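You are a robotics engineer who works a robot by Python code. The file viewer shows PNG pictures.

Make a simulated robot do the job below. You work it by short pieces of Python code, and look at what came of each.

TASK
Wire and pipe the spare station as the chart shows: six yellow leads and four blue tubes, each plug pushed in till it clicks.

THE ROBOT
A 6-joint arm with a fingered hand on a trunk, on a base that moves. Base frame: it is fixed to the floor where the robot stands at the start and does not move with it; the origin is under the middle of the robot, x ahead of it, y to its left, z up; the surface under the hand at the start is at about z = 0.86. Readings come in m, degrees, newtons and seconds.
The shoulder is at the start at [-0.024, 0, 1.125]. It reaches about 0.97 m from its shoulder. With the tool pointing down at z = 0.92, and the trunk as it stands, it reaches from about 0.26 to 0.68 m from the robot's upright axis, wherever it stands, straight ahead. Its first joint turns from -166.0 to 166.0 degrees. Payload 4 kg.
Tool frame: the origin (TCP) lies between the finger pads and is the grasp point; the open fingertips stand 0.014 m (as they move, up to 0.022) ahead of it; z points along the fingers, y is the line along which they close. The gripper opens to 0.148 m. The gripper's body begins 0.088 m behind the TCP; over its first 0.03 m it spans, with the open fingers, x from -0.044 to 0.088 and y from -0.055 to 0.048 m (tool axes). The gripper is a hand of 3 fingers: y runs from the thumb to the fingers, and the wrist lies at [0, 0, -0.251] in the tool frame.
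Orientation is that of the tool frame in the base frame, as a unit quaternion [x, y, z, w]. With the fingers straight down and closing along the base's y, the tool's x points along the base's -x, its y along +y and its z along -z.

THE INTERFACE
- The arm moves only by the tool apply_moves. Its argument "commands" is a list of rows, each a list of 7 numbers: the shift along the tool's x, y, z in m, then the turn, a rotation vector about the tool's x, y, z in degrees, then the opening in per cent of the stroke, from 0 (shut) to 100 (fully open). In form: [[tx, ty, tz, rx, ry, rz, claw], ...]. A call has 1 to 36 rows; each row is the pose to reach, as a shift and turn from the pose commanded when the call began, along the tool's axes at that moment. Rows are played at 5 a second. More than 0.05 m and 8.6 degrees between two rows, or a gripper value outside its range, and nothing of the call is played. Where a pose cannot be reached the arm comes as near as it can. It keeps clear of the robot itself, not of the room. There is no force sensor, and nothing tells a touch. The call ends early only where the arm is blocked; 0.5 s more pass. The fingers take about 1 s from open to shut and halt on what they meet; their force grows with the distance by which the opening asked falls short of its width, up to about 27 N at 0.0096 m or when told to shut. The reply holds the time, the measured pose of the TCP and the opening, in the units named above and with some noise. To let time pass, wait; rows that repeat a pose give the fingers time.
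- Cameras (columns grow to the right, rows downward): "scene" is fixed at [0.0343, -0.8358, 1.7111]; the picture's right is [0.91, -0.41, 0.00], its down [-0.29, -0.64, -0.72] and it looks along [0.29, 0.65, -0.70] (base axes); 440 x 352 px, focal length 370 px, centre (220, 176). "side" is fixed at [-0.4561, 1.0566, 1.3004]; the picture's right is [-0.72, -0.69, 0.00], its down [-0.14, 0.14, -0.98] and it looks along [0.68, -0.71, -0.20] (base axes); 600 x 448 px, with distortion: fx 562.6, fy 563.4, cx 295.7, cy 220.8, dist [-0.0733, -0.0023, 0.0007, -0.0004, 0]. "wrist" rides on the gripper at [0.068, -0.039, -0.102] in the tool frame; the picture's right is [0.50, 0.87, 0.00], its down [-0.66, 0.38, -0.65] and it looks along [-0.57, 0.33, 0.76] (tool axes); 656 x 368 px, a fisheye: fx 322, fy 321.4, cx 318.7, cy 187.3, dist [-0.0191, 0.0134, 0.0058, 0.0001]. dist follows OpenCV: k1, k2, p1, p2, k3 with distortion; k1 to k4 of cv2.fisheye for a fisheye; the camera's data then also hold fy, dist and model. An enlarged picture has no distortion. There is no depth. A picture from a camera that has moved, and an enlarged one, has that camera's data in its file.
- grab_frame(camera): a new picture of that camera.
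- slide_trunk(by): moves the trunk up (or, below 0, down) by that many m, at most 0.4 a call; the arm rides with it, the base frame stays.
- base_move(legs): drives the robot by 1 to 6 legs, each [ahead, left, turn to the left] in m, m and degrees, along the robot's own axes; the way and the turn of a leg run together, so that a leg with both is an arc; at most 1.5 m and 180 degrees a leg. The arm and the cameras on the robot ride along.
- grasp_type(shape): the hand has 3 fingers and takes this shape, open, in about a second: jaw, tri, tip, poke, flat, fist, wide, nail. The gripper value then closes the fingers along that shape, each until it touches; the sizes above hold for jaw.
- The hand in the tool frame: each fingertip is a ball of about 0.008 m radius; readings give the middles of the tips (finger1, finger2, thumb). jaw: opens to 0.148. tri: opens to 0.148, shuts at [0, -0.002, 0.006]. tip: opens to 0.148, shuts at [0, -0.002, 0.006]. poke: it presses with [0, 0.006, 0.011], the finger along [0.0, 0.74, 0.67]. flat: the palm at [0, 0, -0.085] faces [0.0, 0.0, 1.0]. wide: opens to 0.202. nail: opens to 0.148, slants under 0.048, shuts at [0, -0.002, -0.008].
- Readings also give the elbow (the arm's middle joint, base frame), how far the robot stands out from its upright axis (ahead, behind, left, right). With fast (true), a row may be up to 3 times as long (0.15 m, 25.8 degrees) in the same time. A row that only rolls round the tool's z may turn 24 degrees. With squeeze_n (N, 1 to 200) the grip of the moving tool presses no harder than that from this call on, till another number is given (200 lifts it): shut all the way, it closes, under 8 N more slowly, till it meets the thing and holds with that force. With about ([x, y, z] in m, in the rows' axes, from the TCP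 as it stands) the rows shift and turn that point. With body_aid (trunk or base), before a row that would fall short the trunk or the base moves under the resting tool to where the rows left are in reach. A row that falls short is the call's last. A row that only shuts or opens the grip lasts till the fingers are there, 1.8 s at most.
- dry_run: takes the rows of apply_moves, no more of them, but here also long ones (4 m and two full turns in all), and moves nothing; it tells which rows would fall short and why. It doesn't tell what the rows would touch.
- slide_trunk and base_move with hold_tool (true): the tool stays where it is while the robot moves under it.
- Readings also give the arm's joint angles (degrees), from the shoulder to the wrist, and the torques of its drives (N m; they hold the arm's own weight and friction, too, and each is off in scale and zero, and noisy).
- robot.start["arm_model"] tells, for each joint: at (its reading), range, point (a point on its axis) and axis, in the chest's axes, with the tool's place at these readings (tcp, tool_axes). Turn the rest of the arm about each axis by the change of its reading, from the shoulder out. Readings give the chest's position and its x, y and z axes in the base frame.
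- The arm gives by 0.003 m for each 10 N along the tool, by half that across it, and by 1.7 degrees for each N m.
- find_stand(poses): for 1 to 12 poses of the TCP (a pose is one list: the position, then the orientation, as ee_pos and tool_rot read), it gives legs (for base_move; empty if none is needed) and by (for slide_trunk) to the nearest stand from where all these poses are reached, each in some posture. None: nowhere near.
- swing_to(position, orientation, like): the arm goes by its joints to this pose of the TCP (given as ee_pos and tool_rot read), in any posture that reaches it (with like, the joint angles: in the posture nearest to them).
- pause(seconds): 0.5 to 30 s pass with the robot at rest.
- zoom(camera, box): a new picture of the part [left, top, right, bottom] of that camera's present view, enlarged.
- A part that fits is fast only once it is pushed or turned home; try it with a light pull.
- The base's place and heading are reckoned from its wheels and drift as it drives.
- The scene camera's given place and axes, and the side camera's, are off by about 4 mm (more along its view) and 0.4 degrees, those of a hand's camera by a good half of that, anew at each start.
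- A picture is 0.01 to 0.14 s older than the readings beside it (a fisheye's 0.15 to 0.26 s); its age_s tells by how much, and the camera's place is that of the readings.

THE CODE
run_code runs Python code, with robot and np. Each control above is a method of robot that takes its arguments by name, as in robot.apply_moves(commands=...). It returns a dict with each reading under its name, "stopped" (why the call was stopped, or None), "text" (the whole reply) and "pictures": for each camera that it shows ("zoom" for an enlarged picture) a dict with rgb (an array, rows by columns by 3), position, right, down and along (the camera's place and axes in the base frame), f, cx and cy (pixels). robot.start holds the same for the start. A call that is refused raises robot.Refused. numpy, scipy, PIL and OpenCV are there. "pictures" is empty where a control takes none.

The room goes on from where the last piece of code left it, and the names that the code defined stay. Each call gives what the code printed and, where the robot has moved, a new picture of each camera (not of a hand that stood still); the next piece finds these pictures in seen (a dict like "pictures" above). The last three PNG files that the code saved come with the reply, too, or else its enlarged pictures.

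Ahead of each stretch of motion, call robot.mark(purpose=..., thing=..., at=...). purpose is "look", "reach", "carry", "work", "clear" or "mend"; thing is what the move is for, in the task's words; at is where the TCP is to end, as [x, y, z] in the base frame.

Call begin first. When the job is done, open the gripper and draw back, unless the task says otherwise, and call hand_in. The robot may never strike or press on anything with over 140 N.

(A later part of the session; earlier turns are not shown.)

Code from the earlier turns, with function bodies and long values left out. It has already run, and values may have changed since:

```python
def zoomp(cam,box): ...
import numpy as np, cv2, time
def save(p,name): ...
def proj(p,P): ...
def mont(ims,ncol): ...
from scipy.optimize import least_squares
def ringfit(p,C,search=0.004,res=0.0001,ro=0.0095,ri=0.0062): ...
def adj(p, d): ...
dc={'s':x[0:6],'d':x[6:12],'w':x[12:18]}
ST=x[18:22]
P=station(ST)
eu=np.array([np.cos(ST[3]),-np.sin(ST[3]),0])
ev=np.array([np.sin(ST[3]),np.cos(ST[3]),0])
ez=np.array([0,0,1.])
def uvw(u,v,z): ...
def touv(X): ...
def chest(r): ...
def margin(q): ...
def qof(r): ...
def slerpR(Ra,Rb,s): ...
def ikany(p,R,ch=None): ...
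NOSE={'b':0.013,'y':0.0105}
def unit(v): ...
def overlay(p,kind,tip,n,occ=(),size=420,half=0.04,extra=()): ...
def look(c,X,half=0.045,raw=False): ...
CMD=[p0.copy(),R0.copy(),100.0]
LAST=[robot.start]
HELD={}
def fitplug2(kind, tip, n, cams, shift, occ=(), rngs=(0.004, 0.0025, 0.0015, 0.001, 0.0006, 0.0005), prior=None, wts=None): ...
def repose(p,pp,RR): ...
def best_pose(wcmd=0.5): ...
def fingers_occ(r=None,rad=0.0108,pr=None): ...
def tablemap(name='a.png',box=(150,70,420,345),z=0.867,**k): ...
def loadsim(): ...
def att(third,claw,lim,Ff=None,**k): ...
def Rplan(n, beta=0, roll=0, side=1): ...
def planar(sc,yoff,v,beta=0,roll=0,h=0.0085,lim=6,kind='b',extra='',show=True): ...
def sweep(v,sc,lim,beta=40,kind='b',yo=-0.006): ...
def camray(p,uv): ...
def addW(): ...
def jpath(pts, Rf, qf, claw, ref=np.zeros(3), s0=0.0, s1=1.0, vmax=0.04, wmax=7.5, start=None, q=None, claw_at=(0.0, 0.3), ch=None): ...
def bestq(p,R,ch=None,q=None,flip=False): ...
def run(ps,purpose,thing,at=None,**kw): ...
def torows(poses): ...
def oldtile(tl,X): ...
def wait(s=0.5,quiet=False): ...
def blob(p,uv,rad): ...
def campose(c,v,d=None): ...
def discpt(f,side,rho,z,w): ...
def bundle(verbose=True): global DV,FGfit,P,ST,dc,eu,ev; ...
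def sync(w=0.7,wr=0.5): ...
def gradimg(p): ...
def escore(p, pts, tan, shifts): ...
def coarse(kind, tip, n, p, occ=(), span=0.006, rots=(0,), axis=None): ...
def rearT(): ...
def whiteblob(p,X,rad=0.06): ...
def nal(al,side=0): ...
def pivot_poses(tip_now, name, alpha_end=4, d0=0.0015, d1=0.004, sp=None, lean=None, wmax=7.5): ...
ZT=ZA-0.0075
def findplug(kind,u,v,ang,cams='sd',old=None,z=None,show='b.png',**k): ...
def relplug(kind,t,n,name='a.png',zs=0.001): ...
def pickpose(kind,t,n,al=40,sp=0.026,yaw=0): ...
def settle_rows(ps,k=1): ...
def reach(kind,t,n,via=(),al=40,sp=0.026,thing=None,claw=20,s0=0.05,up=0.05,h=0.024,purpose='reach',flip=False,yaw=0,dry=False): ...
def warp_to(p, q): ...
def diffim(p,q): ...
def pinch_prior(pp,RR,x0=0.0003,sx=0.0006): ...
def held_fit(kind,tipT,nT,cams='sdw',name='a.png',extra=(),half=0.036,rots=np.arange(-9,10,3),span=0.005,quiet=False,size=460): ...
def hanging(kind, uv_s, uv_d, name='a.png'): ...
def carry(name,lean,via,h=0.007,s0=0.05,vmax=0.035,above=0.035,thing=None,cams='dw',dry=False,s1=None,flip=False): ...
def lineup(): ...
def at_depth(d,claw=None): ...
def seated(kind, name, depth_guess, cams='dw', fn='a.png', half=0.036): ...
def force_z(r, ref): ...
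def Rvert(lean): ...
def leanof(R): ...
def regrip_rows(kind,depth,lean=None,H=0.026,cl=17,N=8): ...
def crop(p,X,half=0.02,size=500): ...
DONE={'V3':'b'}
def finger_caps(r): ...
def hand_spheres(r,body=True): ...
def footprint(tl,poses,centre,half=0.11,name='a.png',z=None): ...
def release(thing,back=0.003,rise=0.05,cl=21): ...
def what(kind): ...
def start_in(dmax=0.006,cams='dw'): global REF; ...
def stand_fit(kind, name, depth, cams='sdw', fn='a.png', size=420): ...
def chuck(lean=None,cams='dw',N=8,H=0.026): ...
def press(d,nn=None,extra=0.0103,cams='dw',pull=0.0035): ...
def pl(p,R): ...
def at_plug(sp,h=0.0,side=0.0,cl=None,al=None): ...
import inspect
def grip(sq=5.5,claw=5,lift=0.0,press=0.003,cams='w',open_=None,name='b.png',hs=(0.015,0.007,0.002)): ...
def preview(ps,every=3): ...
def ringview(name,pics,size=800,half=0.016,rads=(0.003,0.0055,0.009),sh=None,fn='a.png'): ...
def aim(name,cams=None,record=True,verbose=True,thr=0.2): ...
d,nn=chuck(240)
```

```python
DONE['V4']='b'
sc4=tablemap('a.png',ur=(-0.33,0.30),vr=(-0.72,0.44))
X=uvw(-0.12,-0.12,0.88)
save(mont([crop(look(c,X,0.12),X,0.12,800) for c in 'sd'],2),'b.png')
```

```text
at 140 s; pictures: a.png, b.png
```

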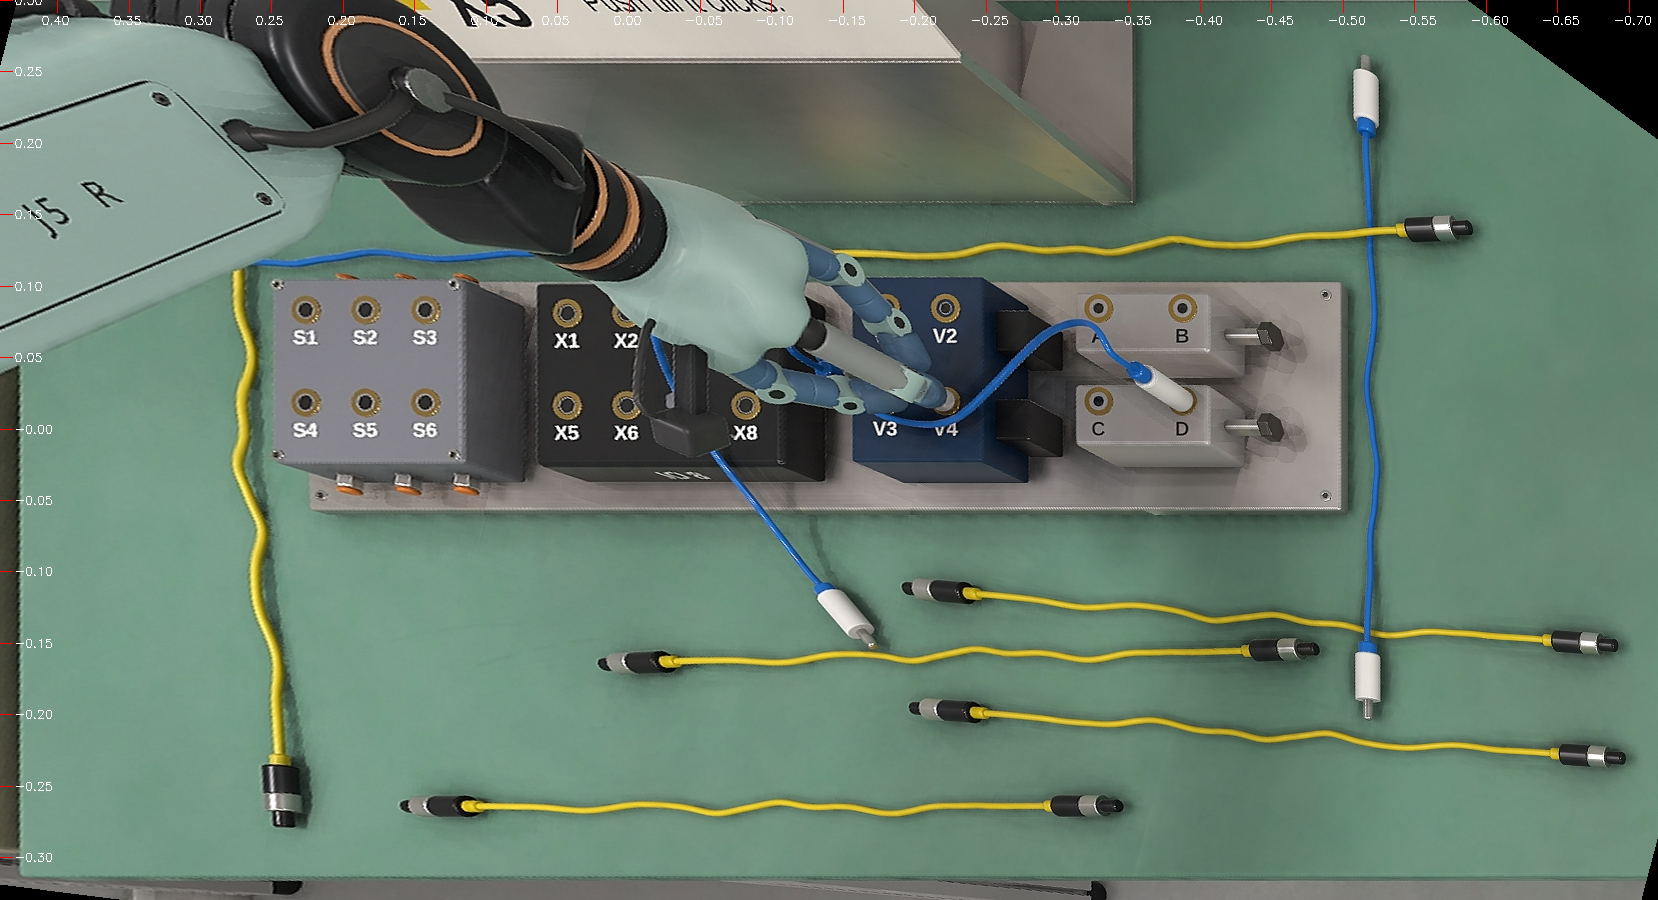

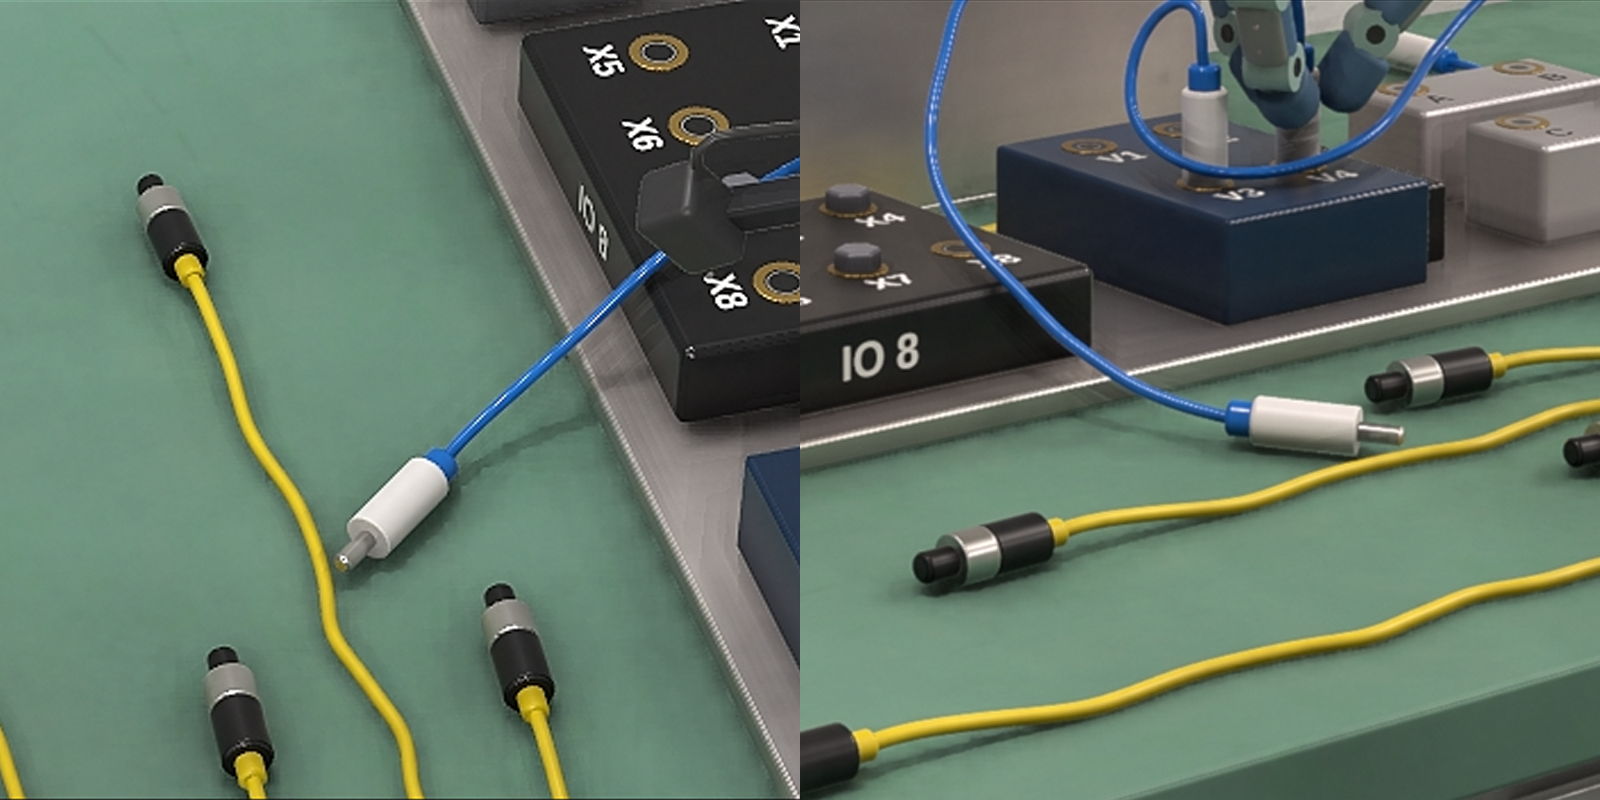

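```python
r=release('blue tube plug in V4',rise=0.075)
X=uvw(-0.02,-0.16,0.93)
pics={c:look(c,X,0.16) for c in 'sd'}
save(mont([crop(pics[c],X,0.16,900) for c in 'sd'],2),'b.png')
t,n,_=findplug('b',-0.152,-0.172,225,show='a.png')
```

```text
tip uv [-0.1525 -0.1719  0.8673] ang -140.4 pitch -1.7 [(168, 169, 0.01), (175, 175, 0.09)] score 4.6
at 142 s; pictures: scene, wrist, side, b.png, a.png
```

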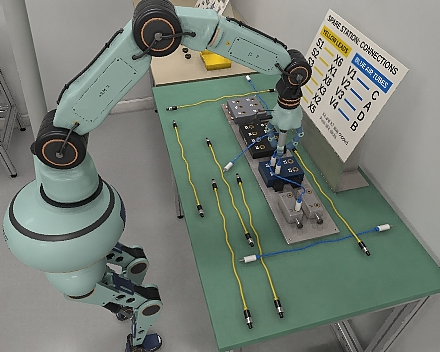

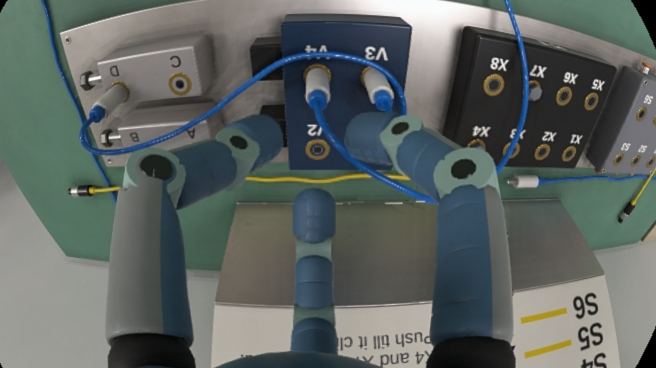

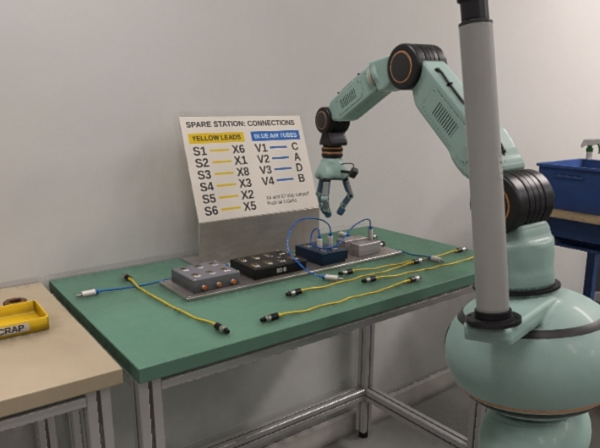

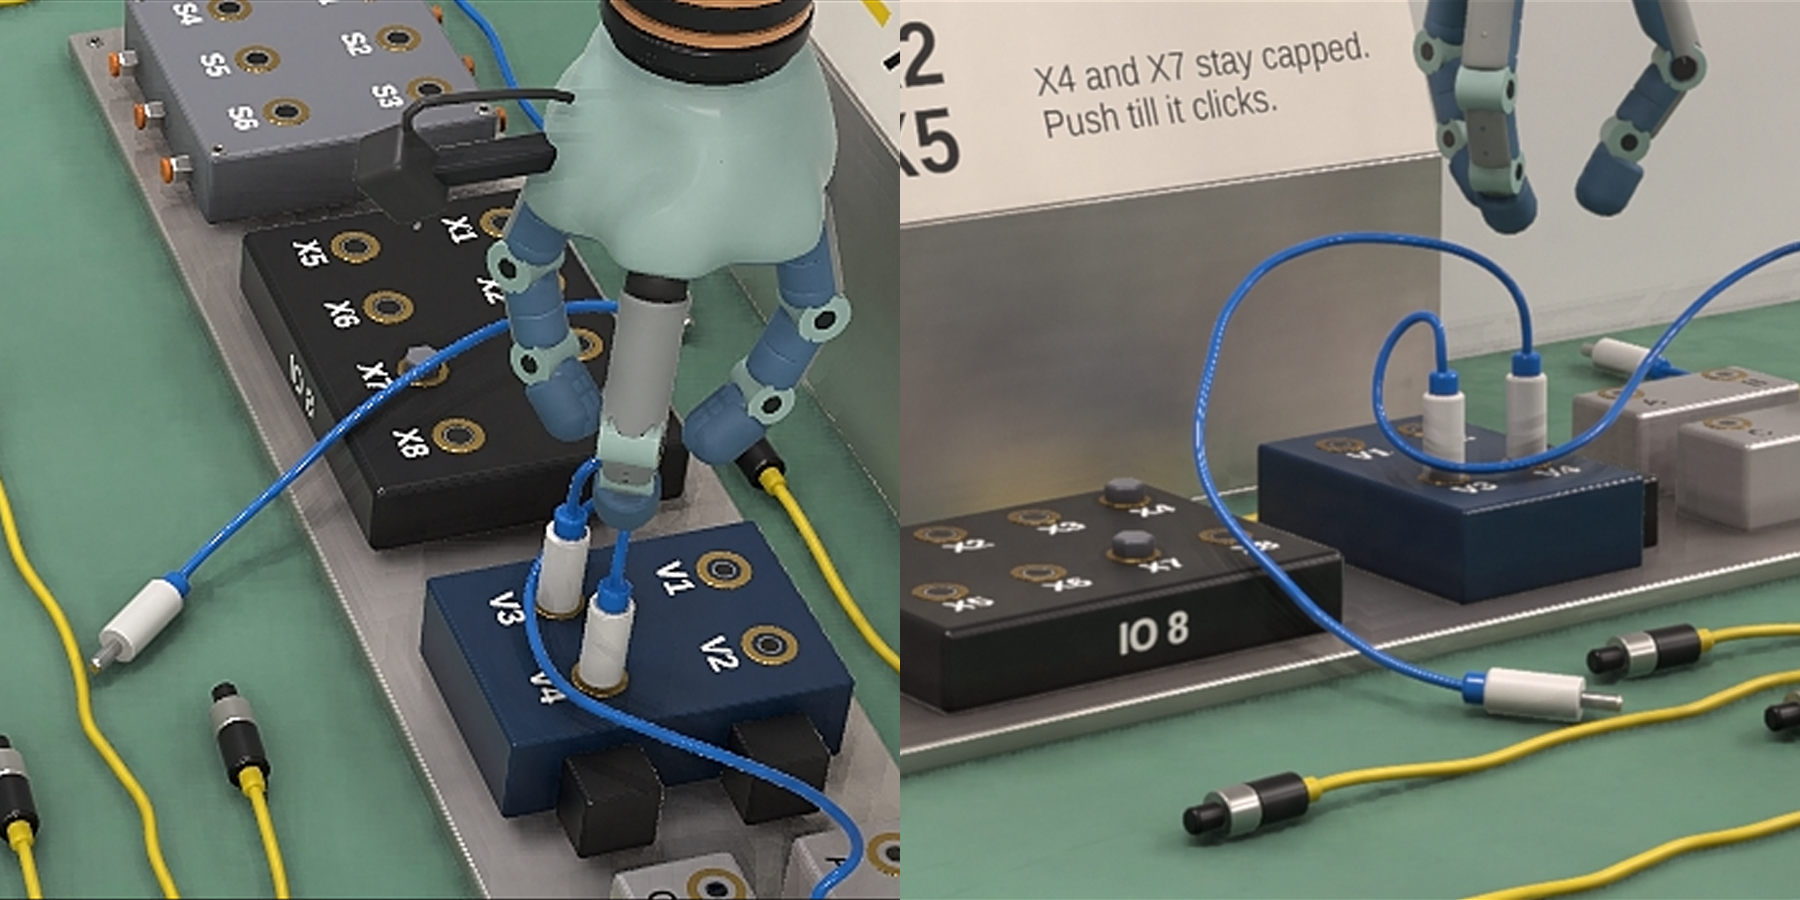

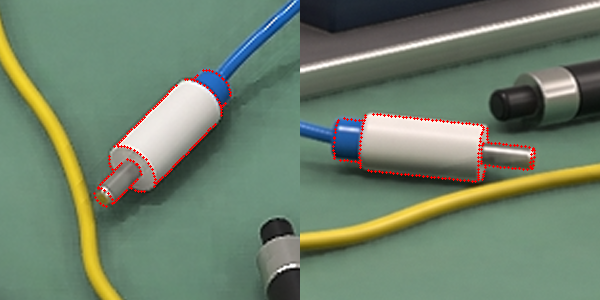

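```python
from scipy.interpolate import CubicSpline
from scipy.ndimage import map_coordinates, distance_transform_edt
CLEN={'b':0.355,'y':0.40}; CAB={}
def cmask(im,kind):
    hsv=cv2.cvtColor(im,cv2.COLOR_RGB2HSV).astype(float); H,S_,V=hsv[...,0],hsv[...,1],hsv[...,2]
    m=((H>100)&(H<116)&(S_>165)&(V>105)) if kind=='b' else ((H>22)&(H<34)&(S_>150)&(V>115))
    return cv2.morphologyEx(m.astype(np.uint8),cv2.MORPH_CLOSE,np.ones((3,3),np.uint8))>0
def views(X,half=0.2,cams='sdw'):
    out=[]
    for c in cams:
        if c=='w':
            pp,RR=best_pose(0.6); p=repose(adj(zoomp('wrist',[118,4,538,364]),dc['w']),pp,RR)
        else: p=look(c,X,half)
        out.append(p)
    return out
def resamp(Q,n):
    s=np.r_[0,np.cumsum(np.linalg.norm(np.diff(Q,axis=0),axis=1))]; return CubicSpline(s/s[-1],Q)(np.linspace(0,1,n))
def trace(kind,pts,ps,dA=None,dB=None,n=15,L=None,scales=(0.012,0.006,0.003)):
    L=L or CLEN[kind]; Q0=resamp(np.array(pts),n); DT=[]
    for p in ps:
        m=cmask(p['rgb'],kind); DT.append(distance_transform_edt(~m)-0.5*distance_transform_edt(m))
    tt=np.linspace(0,1,n); ts=np.linspace(0,1,90)
    def curve(x):
        Q=np.r_[Q0[:1],x.reshape(-1,3),Q0[-1:]]; bc=((1,dA*L) if dA is not None else 'natural',(1,-dB*L) if dB is not None else 'natural'); return Q,CubicSpline(tt,Q,bc_type=bc)(ts)
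    def f(x,sc):
        Q,C=curve(x); r=[]
        for p,D in zip(ps,DT):
            uv=proj(p,C); z=(C-p['position'])@p['along']; h,w=D.shape; ok=(uv[:,0]>0)&(uv[:,0]<w-1)&(uv[:,1]>0)&(uv[:,1]<h-1)&(z>0.02)
            d=map_coordinates(D,[np.clip(uv[:,1],0,h-1),np.clip(uv[:,0],0,w-1)],order=1)*np.abs(z)/p['f']+0.001; d=np.where(ok,np.maximum(d,0),sc*0.7)
            r.append(d/np.sqrt(d*d+sc*sc))
        seg=np.linalg.norm(np.diff(C,axis=0),axis=1); r.append((seg/(L/89)-1)*1.5); r.append((np.diff(C,2,axis=0)/(L/89)).ravel()*0.8); r.append(np.minimum(C[:,2]-ZT-0.002,0)/0.002)
        return np.concatenate(r)
    x=Q0[1:-1].ravel()
    for sc in scales: x=least_squares(f,x,args=(sc,),x_scale=0.005,diff_step=2e-4,max_nfev=25).x
    return curve(x)[1]
def showc(ps,cs,fn='a.png',H=620,hand=None):
    ims=[]
    for p in ps:
        k=H/p['rgb'].shape[0]; im=cv2.resize(p['rgb'],None,fx=k,fy=k,interpolation=cv2.INTER_AREA)
        for C in cs:
            for uv,z in zip(proj(p,C)*k,(C-p['position'])@p['along']):
                if z>0.02 and np.abs(uv).max()<5000: cv2.circle(im,(int(uv[0]),int(uv[1])),2,(255,0,0),-1)
        ims.append(im)
    im=np.concatenate(ims,1)
    if im.shape[1]>1980: im=cv2.resize(im,None,fx=1980/im.shape[1],fy=1980/im.shape[1],interpolation=cv2.INTER_AREA)
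    save(im,fn)
def top(name): return P[name]+ez*0.040
print(dc['w'])
vs=views(uvw(0,-0.26,0.93),0.2)
CAB['V4']=trace('b',[top('V4'),uvw(0.01,-0.24,0.985),uvw(0.03,-0.17,0.995),uvw(0.02,-0.105,0.95),uvw(-0.04,-0.09,0.895),t-n*0.0533],vs,ez,-n)
CAB['V3']=trace('b',[top('V3'),uvw(0.0,-0.205,0.972),uvw(0.0,-0.185,0.94),uvw(-0.015,-0.24,0.911),uvw(0.01,-0.3,0.92),uvw(0.025,-0.37,0.965),uvw(0.008,-0.41,0.975),top('D')],vs,ez,ez)
showc(vs,CAB.values())
for k_,C in CAB.items(): print(k_,np.linalg.norm(np.diff(C,axis=0),axis=1).sum().round(3)); print(touv(C[::8]).round(3).tolist())
```

```text
[ 0.00185459 -0.00134078 -0.00430208  0.00088042  0.00110139  0.00278703]
V4 0.368
[[-0.0, -0.26, 0.947], [0.006, -0.254, 0.976], [0.023, -0.228, 0.991], [0.029, -0.194, 0.995], [0.02, -0.159, 0.992], [0.032, -0.141, 0.97], [0.015, -0.122, 0.953], [-0.002, -0.106, 0.929], [-0.028, -0.104, 0.909], [-0.054, -0.11, 0.892], [-0.082, -0.12, 0.877], [-0.108, -0.135, 0.869]]
V3 0.34
[[-0.0, -0.22, 0.947], [0.007, -0.214, 0.961], [0.015, -0.2, 0.936], [-0.003, -0.209, 0.915], [-0.016, -0.236, 0.912], [-0.018, -0.267, 0.915], [-0.01, -0.297, 0.927], [0.007, -0.322, 0.93], [0.02, -0.346, 0.938], [0.024, -0.372, 0.952], [0.02, -0.4, 0.965], [0.001, -0.418, 0.951]]
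at 142 s; pictures: a.png
```

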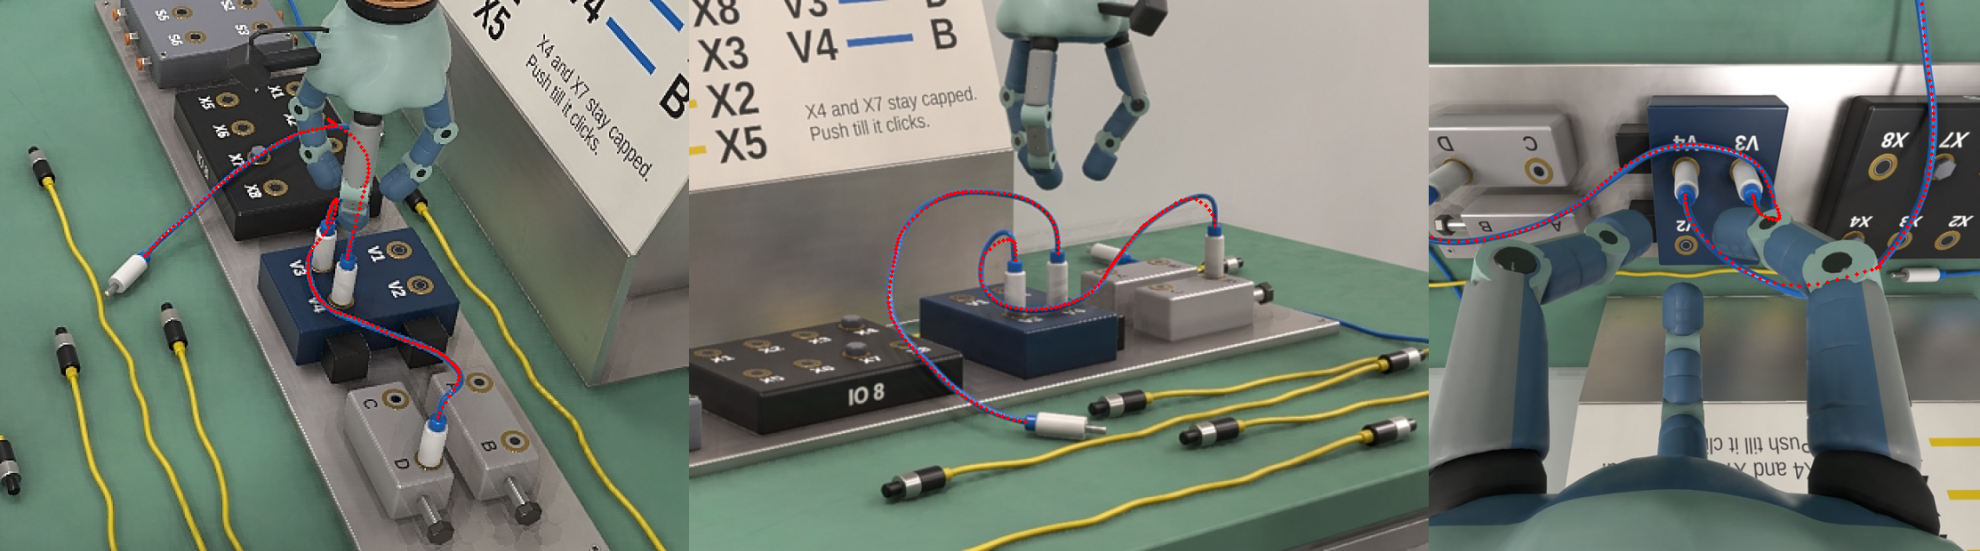

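```python
BOX={'S':(-0.036,0.082,0.07,0.19,0.9045),'X':(-0.036,0.082,-0.14,0.02,0.9005),'V':(-0.036,0.082,-0.28,-0.2,0.9065),'cyl':(-0.025,0.075,-0.435,-0.345,0.9065),'sol':(-0.02,0.07,-0.305,-0.28,0.9),'plate':(-0.057,0.102,-0.5,0.22,0.868),'stand':(0.155,0.3,-0.355,0.062,0.985),'table':(-0.31,0.29,-0.72,0.42,ZT)}
def touvN(X): 
    d=X-np.array([ST[0],ST[1],0]); return np.stack([d@eu,d@ev,X[...,2]],-1)
def clear(pose_,skip=(),cabs=None):
    p,R,c=pose_; Sx=hand_spheres(0.008+0.074*c/100); X=p+Sx[:,:3]@R.T; rad=Sx[:,3]; U=touvN(X); out={}
    for k,(u0,u1,v0,v1,z1) in BOX.items():
        d=np.stack([np.maximum(u0-U[:,0],U[:,0]-u1),np.maximum(v0-U[:,1],U[:,1]-v1),U[:,2]-z1],1); out[k]=(np.linalg.norm(np.maximum(d,0),axis=1)+np.minimum(d.max(1),0)-rad).min()
    m=(U[:,1]>-0.40)&(U[:,1]<0.11)
    if m.any(): out['chart']=(((0.155-U[m,0])*np.cos(CHA)+(U[m,2]-0.98)*np.sin(CHA))-rad[m])[U[m,2]>0.98].min() if (U[m,2]>0.98).any() else 1
    for k in DONE:
        z=np.clip(X[:,2],P[k][2],P[k][2]+0.036); out['p'+k]=(np.linalg.norm(X-np.c_[np.tile(P[k][:2],(len(X),1)),z],axis=1)-rad-0.0075).min()
    for k,C in (CAB if cabs is None else cabs).items(): out['c'+k]=(np.linalg.norm(X[:,None]-C[None],axis=2)-rad[:,None]-0.002).min()
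    return {k:v for k,v in out.items() if k not in skip}
CHA=np.radians(15)
def clearance(ps,lim=0.02,skip=()):
    st=[tuple(CMD)]+list(ps); best={}
    for i in range(1,len(st)):
        for f_ in (0.5,1.0):
            a,b=st[i-1],st[i]; o=clear((a[0]+(b[0]-a[0])*f_,slerpR(a[1],b[1],f_),b[2]),skip)
            for k,v in o.items():
                if k not in best or v<best[k][0]: best[k]=(v,i-1)
    print('clear mm(row):',' '.join('%s %.0f(%d)'%(k,v*1000,i) for k,(v,i) in sorted(best.items(),key=lambda x:x[1][0]) if v<lim)); return best
def brief(o,lim=0.02): return ' '.join('%s %.0f'%(k,v*1000) for k,v in sorted(o.items(),key=lambda x:x[1]) if v<lim)
for al in (40,45,50):
    pg,R,pin,nh=pickpose('b',t,n,al,0.0255); print(al,brief(clear((pg,R,18))),[(x.round(0).tolist(),round(margin(x))) for x in ikany(pg,R,chest(LAST[0]))])
footprint(sc4,[pickpose('b',t,n,45,0.0255)[:2]+(18,)],t-n*0.04)
```

```text
40 table -0 cV4 1 X 4 plate 9 [([-8.0, 59.0, 65.0, -18.0, 96.0, -16.0], 19), ([-8.0, 59.0, 65.0, 162.0, -96.0, 164.0], 2)]
45 table -0 X 9 cV4 9 plate 12 [([-7.0, 55.0, 71.0, -17.0, 90.0, -16.0], 25), ([-7.0, 55.0, 71.0, 163.0, -90.0, 164.0], 1)]
50 table 0 cV4 12 X 13 plate 15 [([-7.0, 51.0, 76.0, -16.0, 83.0, -16.0], 32), ([-7.0, 51.0, 76.0, 164.0, -83.0, 164.0], 0)]
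at 142 s; pictures: a.png
```

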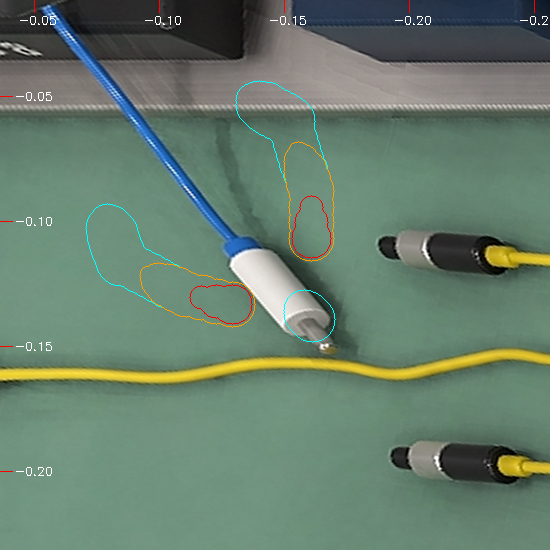

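```python
via=[uvw(-0.075,-0.22,1.03)]
ps=reach('b',t,n,via=via,al=46,sp=0.0255,claw=19,up=0,dry=True); _=clearance(ps)
```

```text
q [ -7.  52.  71. -17.  91. -17.]
rows 10 margin 20 maxstep 7 err 0.0000 q end [ -7.  52.  71. -17.  91. -17.] min|q6| 64
clear mm(row): X 18(9)
at 142 s; pictures: none, as the robot has not moved
```

```python
r=reach('b',t,n,via=via,al=46,sp=0.0255,claw=19,up=0)
```

```text
q [ -7.  52.  71. -17.  91. -17.]
rows 10 margin 20 maxstep 7 err 0.0000 q end [ -7.  52.  71. -17.  91. -17.] min|q6| 64
t 144.6 stop None uvz [-0.1198 -0.1449  0.9049] err(world mm) [ 1.1  0.5 -0.4] rot [-0.11 -0.04  0.16] gap 0.0286
  tips [[19.2, 10.6, 5.4], [-18.5, 10.9, 6.4], [0.8, -22.1, 5.3]] q [-7.5, 52.3, 0.0, 70.8, -16.5, 91.3, -16.6] tq [-0.65, -23.6, -0.06, -5.44, -0.08, 0.74, 0.03]
hand camera: shift uvz [-0.2 -0.3  0.3] ang -140.8 [(111, 113, 0.03)] score 5.0
at 145 s; pictures: scene, wrist, side, a.png
```

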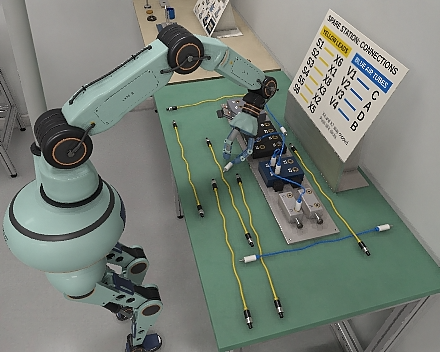

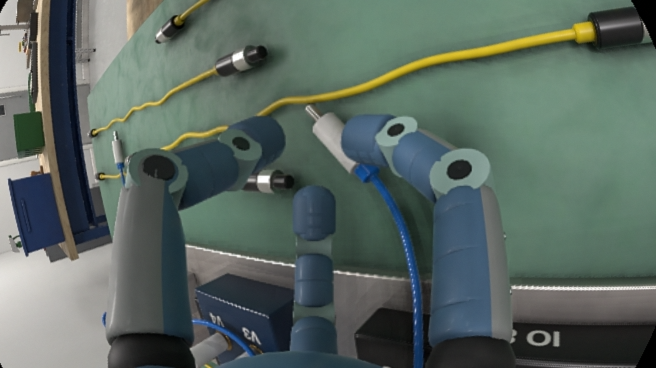

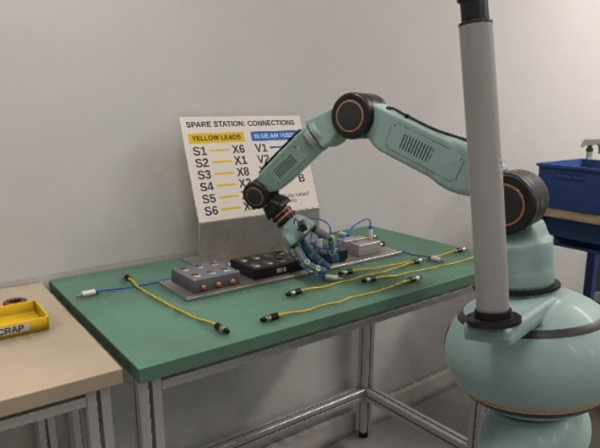

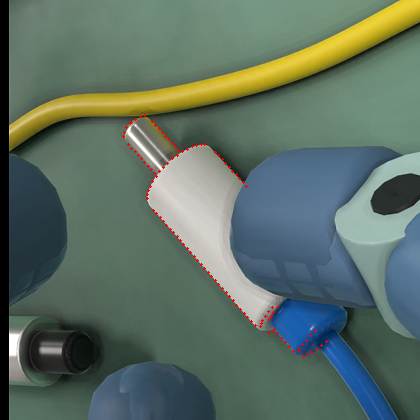

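```python
tT,nT=grip(lift=0.02)
```

```text
rows 7 margin 25 maxstep 1 err 0.0000 q end [ -7.  54.  71. -16.  88. -16.] min|q6| 88
t 147.0 stop None uvz [-0.1247 -0.15    0.8779] err(world mm) [-1.  -1.3 -0.7] rot [ 0.01 -0.07 -0.03] gap 0.0172
  tips [[13.2, 6.5, 5.0], [-14.8, 7.2, 4.9], [0.9, -12.2, 4.1]] q [-7.1, 54.2, 0.0, 71.7, -16.4, 88.4, -15.7] tq [-1.05, -23.15, 0.18, -4.94, -0.21, 0.74, 0.06]
t 148.5 stop None uvz [-0.1248 -0.1489  0.9013] err(world mm) [-0.9 -0.2 -0.3] rot [ 0.01 -0.07 -0.03] gap 0.0162
  tips [[12.8, 5.6, 4.7], [-13.1, 4.9, 4.9], [-0.3, -10.6, 3.6]] q [-7.1, 51.9, 0.0, 72.3, -16.4, 90.1, -16.2] tq [-0.29, -23.04, -0.1, -5.46, -0.27, 0.86, -0.06]
tip [ -0.1 -20.1  35.5] alpha 40.2 side -0.4 tilt 84.1 sp 27.4 off [ 0.2 -1.8 -1.6] [(105, 118, 0.05)] score [3.5] shifts [[0.0, -0.0, 0.0]]
at 148 s; pictures: scene, wrist, side, b.png
```

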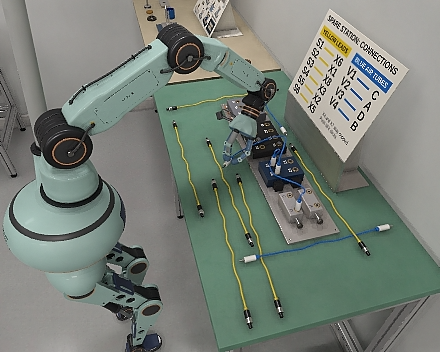

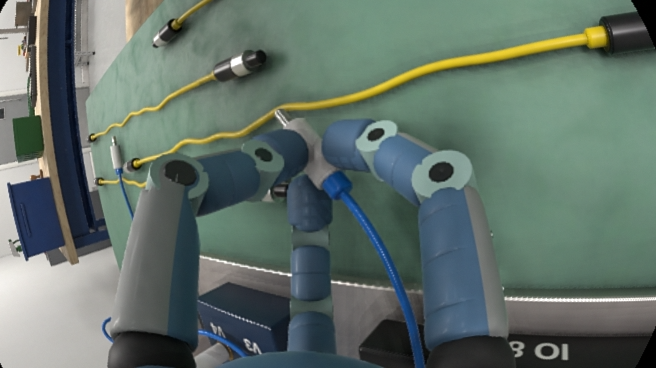

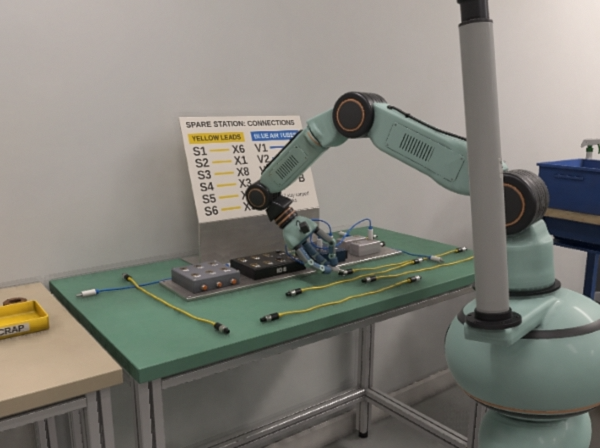

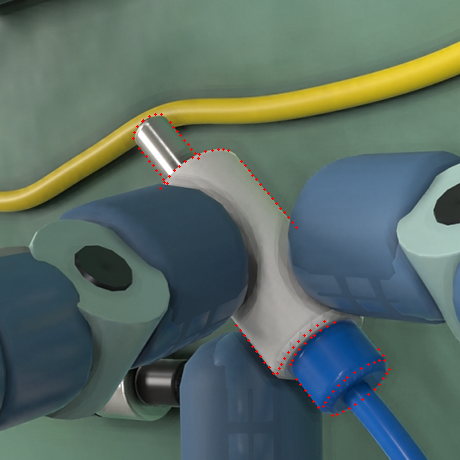

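```python
CAB.pop('V4',None)
via=[uvw(-0.135,-0.17,0.965),uvw(-0.125,-0.32,1.01),uvw(-0.03,-0.445,1.035)]
for lean in (235,250):
    ps=carry('B',lean,via,s0=0.08,dry=True); _=clearance(ps)
    print('upright',[(x.round(0).tolist(),round(margin(x))) for x in ikany(P['B']+ez*0.02,Rvert(240),chest(LAST[0]))])
preview(ps)
```

```text
q [  41.   53.   63.   50.   67. -111.]
rows 19 margin 24 maxstep 9 err 0.0000 q end [  41.   53.   63.   50.   67. -111.] min|q6| 67
clear mm(row): cV3 8(18)
upright [([27.0, 55.0, 50.0, 4.0, 68.0, -79.0], 47), ([27.0, 55.0, 50.0, -176.0, -68.0, 101.0], -12)]
q [  41.   62.   42.   44.   83. -113.]
rows 19 margin 17 maxstep 9 err 0.0000 q end [  41.   62.   42.   44.   83. -113.] min|q6| 83
clear mm(row): cV3 8(18)
upright [([27.0, 55.0, 50.0, 4.0, 68.0, -79.0], 47), ([27.0, 55.0, 50.0, -176.0, -68.0, 101.0], -12)]
0 tip [-0.16  -0.176  0.906] nose az -140 pitch -6 hand lean 39/44 low 0.899 cam [-0.14  -0.066  1.025]
3 tip [-0.178 -0.228  0.969] nose az -144 pitch -12 hand lean 22/39 low 0.964 cam [-0.15  -0.151  1.111]
6 tip [-0.17  -0.317  0.981] nose az -151 pitch -27 hand lean 353/33 low 0.983 cam [-0.15  -0.295  1.142]
9 tip [-0.139 -0.389  0.984] nose az -158 pitch -45 hand lean 318/30 low 0.996 cam [-0.151 -0.419  1.145]
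12 tip [-0.068 -0.447  0.986] nose az -167 pitch -65 hand lean 283/32 low 1.004 cam [-0.124 -0.511  1.126]
15 tip [ 0.025 -0.429  0.966] nose az -174 pitch -84 hand lean 257/38 low 0.984 cam [-0.071 -0.507  1.074]
code88:6: RuntimeWarning: invalid value encountered in arcsin
  print(i,'tip',touv(p+R@tT).round(3),'nose az %.0f pitch %.0f'%(np.degrees(np.arctan2(n@ev,n@eu)),np.degrees(np.arcsin(n[2]))),'hand lean %.0f/%.0f'%(np.degrees(np.arctan2(zz@ev,zz@eu))%360,np.degrees(np.arccos(zz[2]))),'low %.3f'%low,'cam',cam.round(3))
18 tip [ 0.062 -0.418  0.914] nose az 132 pitch nan hand lean 251/40 low 0.931 cam [-0.043 -0.498  1.011]
at 148 s; pictures: none, as the robot has not moved
```

```python
_hs=hand_spheres
WITH=[False]
def body_spheres(c):
    Sx=hand_spheres(0.008+0.074*c/100)
    if WITH[0]:
        k=HELD['kind']; Sx=np.r_[Sx,[np.r_[HELD['tip']-HELD['n']*s,r_] for s,r_ in ((0.003,0.003 if k=='b' else 0.0045),(0.009,0.004),(NOSE[k]+0.006,0.0075),(NOSE[k]+0.016,0.0075),(NOSE[k]+0.028,0.0075))]]
    return Sx
src=inspect.getsource(clear).replace("Sx=hand_spheres(0.008+0.074*c/100)","Sx=body_spheres(c)"); exec(src)
WITH[0]=True
via=[uvw(-0.135,-0.17,0.965),uvw(-0.125,-0.32,1.01),uvw(-0.025,-0.465,1.04)]
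ps=carry('B',238,via,s0=0.08,dry=True,above=0.045); b_=clearance(ps)
if b_['cV3'][0]>0.005: r=carry('B',238,via,s0=0.08,above=0.045,cams='dw')
```

```text
q [  41.   54.   59.   49.   70. -111.]
rows 19 margin 21 maxstep 9 err 0.0000 q end [  41.   54.   59.   49.   70. -111.] min|q6| 70
clear mm(row): cyl 7(18) cV3 8(18)
q [  41.   54.   59.   49.   70. -111.]
rows 19 margin 21 maxstep 9 err 0.0000 q end [  41.   54.   59.   49.   70. -111.] min|q6| 70
t 152.8 stop None uvz [ 0.0578 -0.4269  0.9532] err(world mm) [-0.7 -2.3 -0.4] rot [-0.13 -0.   -0.04] gap 0.017
  tips [[13.8, 5.7, 4.8], [-13.6, 6.1, 5.0], [0.0, -11.4, 3.0]] q [41.5, 54.1, 0.0, 59.4, 48.8, 70.3, -111.6] tq [0.93, -25.27, -0.48, -6.61, 0.58, 0.24, 0.15]
tip [ -0.2 -19.8  35.6] alpha 39.8 side -0.6 tilt 0.4 sp 27.3 off [ 0.2 -1.9 -1.6] [(110, 110, 0.03), (115, 120, 0.05)] score [3.6, 3.1] shifts [[-0.6, -0.4, -0.3], [0.0, -0.0, 0.0]]
[('d', 0.68, [-0.2, -0.1, -0.1], [-0.6, -1.4, 6.8]), ('w', 0.79, [-0.0, 0.8, 0.3], [-0.1, -1.9, 6.7])]
tip - socket (u,v,z mm) [ 0.19 -1.91  6.66] sd [0.17 0.13 0.14]
at 153 s; pictures: scene, wrist, side, a.png
```

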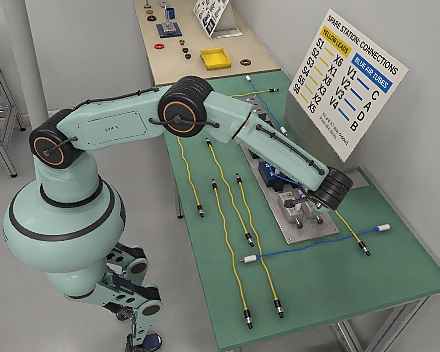

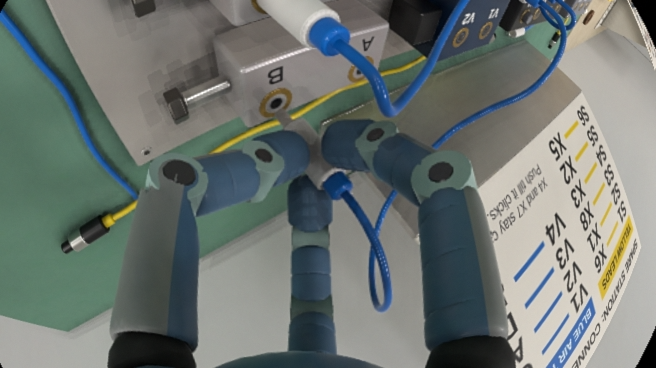

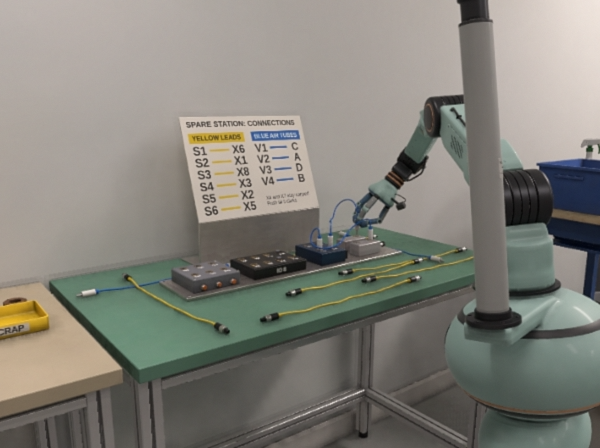

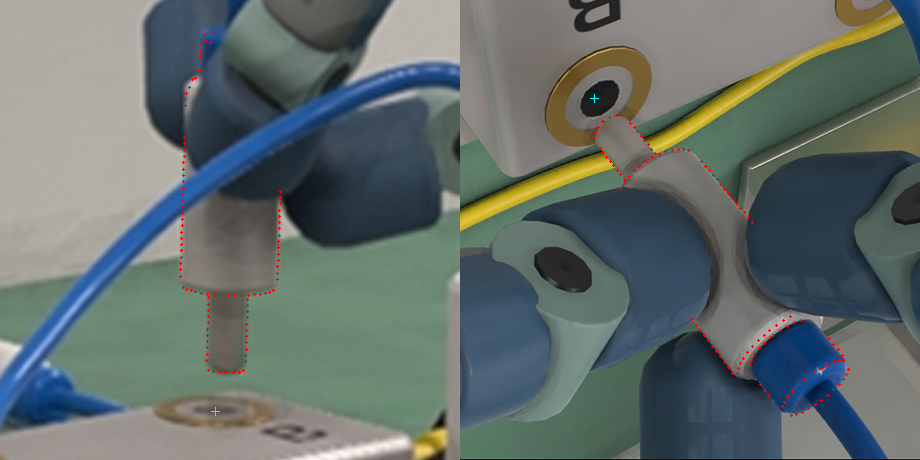

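```python
e=start_in()
WITH[0]=False
ok_=(-e[2]>0.002) and np.hypot(e[0],e[1])<0.0012
print(ok_)
if ok_: d,nn=chuck(240)
```

```text
rows 7 margin 45 maxstep 0 err 0.0000 q end [  41.   55.   59.   49.   69. -112.] min|q6| 69
t 154.9 stop None uvz [ 0.0575 -0.4228  0.9429] err(world mm) [-0.6  0.3  1.9] rot [ 0.05 -0.35 -0.12] gap 0.0168
  tips [[13.6, 4.7, 5.1], [-13.1, 6.1, 5.2], [0.0, -11.4, 3.0]] q [41.1, 54.5, 0.0, 60.3, 49.2, 69.1, -112.4] tq [0.98, -23.33, 0.32, -5.58, 0.27, 0.18, 0.07]
force [-0.6 -0.4  3.2]
tip [ -0.8 -20.4  34.4] alpha 41.7 side -1.4 tilt 2.1 sp 26.8 off [ 0.2 -1.7 -1.5] [(109, 111, 0.02), (112, 119, 0.05)] score [3.4, 2.2] shifts [[0.2, -0.3, 1.9], [0.0, -0.0, 0.0]]
[('d', 0.62, [-0.2, -0.1, -0.1], [0.2, 0.1, -2.3]), ('w', 0.72, [-0.7, 0.3, -0.8], [0.4, 0.0, -3.5])]
tip - socket (u,v,z mm) [ 0.04 -0.07 -2.7 ] sd [0.17 0.13 0.13]
True
g0 [0.2 5.7 5. ]
rows 9 margin 44 maxstep 7 err 0.0000 q end [ 27.  53.  49.   4.  71. -79.] min|q6| 66
t 157.5 stop None uvz [ 0.0601 -0.416   0.9492] err(world mm) [-1.8  0.8  0.7] rot [ 0.11 -0.04 -0.06] gap 0.0247
  tips [[18.2, 10.2, 5.2], [-18.5, 9.7, 5.4], [-0.1, -19.6, 6.0]] q [27.0, 52.9, 0.0, 50.2, 3.7, 70.1, -78.8] tq [0.27, -24.46, -0.16, -7.1, -0.11, 0.13, 0.08]
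t 158.9 stop None uvz [ 0.06   -0.416   0.9487] err(world mm) [-1.9  0.8  0.2] rot [ 0.11 -0.04 -0.06] gap 0.0077
  tips [[11.5, 6.9, 6.0], [-12.5, 7.5, 5.6], [0.3, -9.7, 6.2]] q [27.0, 52.9, 0.0, 50.2, 3.8, 70.1, -78.9] tq [0.86, -25.51, -0.11, -7.2, 0.04, 0.17, 0.14]
depth 2.59 top leans (u,v deg) [2.3 2.6] [(72, 72, 0.01), (63, 90, 0.15)] [[0.0, 0.0, 0.0], [-0.8, 0.1, -0.5]]
at 159 s; pictures: scene, wrist, side, a.png
```

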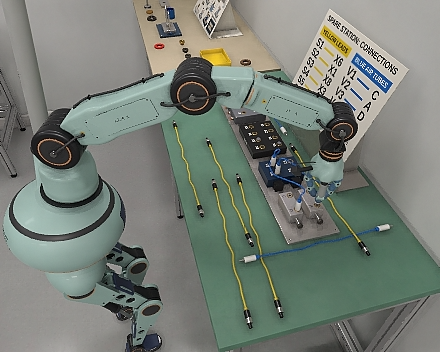

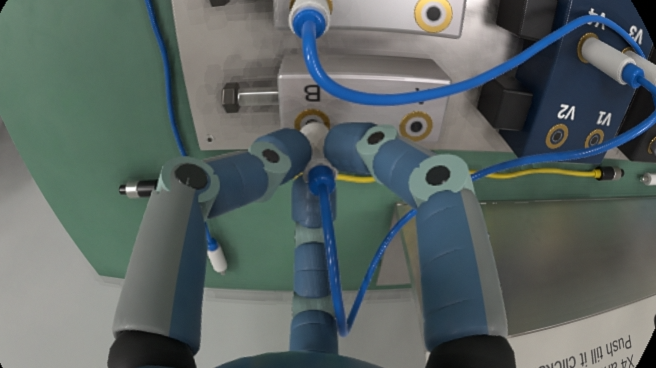

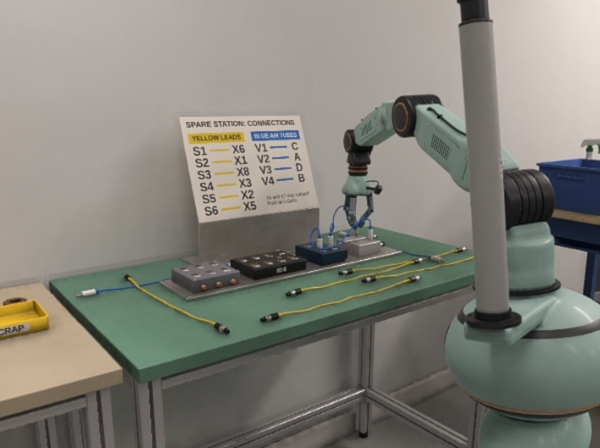

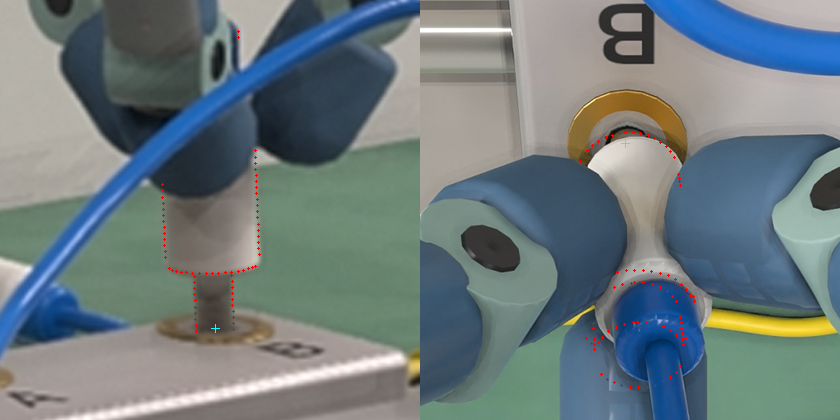

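```python
def stand_fit(kind,name,depth,cams='sdw',fn='a.png',size=420):
    pp,RR=best_pose(0.6); occ=fingers_occ(pr=(pp,RR)); tip=P[name]-ez*depth; n=-ez
    ps=[look(c,P[name]+ez*0.015,0.036) for c in cams]; ps=[repose(p,pp,RR) if c=='w' else p for c,p in zip(cams,ps)]
    occ=occ+[(P[name]-ez*0.0052,P[name]-ez*0.03,0.0052)]
    def pr(t2,n2):
        X=t2+n2*(P[name][2]-0.002-t2[2])/n2[2]; return np.r_[(X-P[name])[:2]/0.0003,(t2[2]-tip[2])/0.01]
    moved=[];sh0=[]
    for c,p in zip(cams,ps):
        s=np.zeros(3)
        if c=='w':
            bb=coarse(kind,tip,n,p,occ,span=0.003)
            if len(bb)>1: s=bb[1]-tip
        q=dict(p); q['position']=p['position']-s; moved.append(q); sh0.append(s)
    t2,n2,sh,q=fitplug2(kind,tip,n,moved,[0.002 if c=='w' else 0.0001 for c in cams],occ=occ,rngs=(0.002,0.0015,0.001,0.0006,0.0004),prior=pr); sh=sh+np.array(sh0)
    print('depth %.2f'%((P[name][2]-t2[2])*1000),'top leans (u,v deg)',np.degrees([-n2@eu,-n2@ev]).round(1),q,(sh*1000).round(1).tolist())
    if fn: save(mont([overlay(p,kind,t2+s,n2,occ,size=size,half=0.034,extra=[P[name]]) for p,s in zip(ps,sh)],len(ps)),fn)
    return P[name][2]-t2[2],n2
d,nn=stand_fit('b','B',0.0026,cams='sdw',size=600)
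```

```text
depth 2.20 top leans (u,v deg) [0.3 4.6] [(34, 34, 0.06), (71, 71, 0.02), (74, 84, 0.07)] [[0.0, -0.0, -0.0], [0.0, 0.0, 0.0], [0.5, 0.4, -0.9]]
at 159 s; pictures: a.png
```

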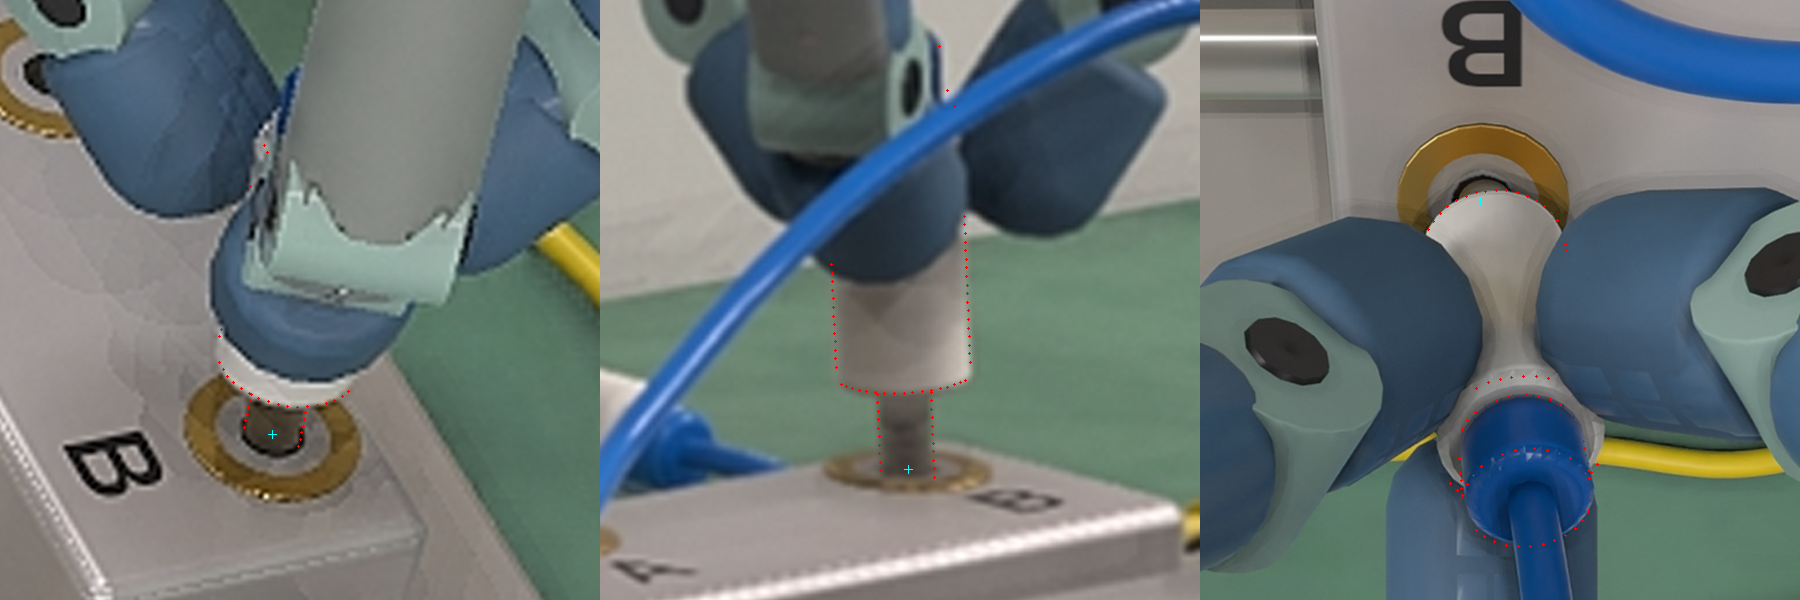

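```python
res_=press(d,nn,cams='sdw')
```

```text
t 160.4 stop None uvz [ 0.0612 -0.418   0.9373] err(world mm) [-0.6  0.1 10.2] rot [-0.15 -0.43  0.04] gap 0.0081
  tips [[12.0, 5.6, 4.2], [-11.7, 6.8, 5.9], [0.3, -9.7, 6.2]] q [27.1, 53.9, 0.0, 50.5, 3.9, 68.5, -79.1] tq [-1.01, -12.67, 0.14, -1.1, 0.26, 0.2, 0.05]
push force [-0.4 -1.2 17.4] hand moved 11.4
depth 14.09 top leans (u,v deg) [-0.5  2.4] [(16, 16, 0.13), (58, 58, 0.03), (85, 92, 0.12)] [[0.0, -0.0, -0.0], [-0.0, -0.0, 0.0], [-0.6, 0.7, -2.3]]
t 161.3 stop None uvz [ 0.0612 -0.4179  0.9374] err(world mm) [-0.6  0.2 -3.2] rot [ 0.11 -0.04  0.04] gap 0.008
  tips [[12.0, 5.6, 4.2], [-11.7, 6.8, 5.9], [0.3, -9.7, 6.2]] q [27.1, 53.7, 0.0, 50.4, 3.8, 69.2, -79.0] tq [-0.34, -28.28, 0.13, -8.12, 0.44, 0.33, 0.05]
pull force [-0. -2. -5.]
depth 13.03 top leans (u,v deg) [0.1 1.7] [(26, 26, 0.04), (52, 54, 0.11), (66, 76, 0.05)] [[-0.0, 0.0, -0.0], [-0.0, -0.0, 0.0], [1.8, 0.4, -0.0]]
at 161 s; pictures: scene, wrist, side, a.png
```

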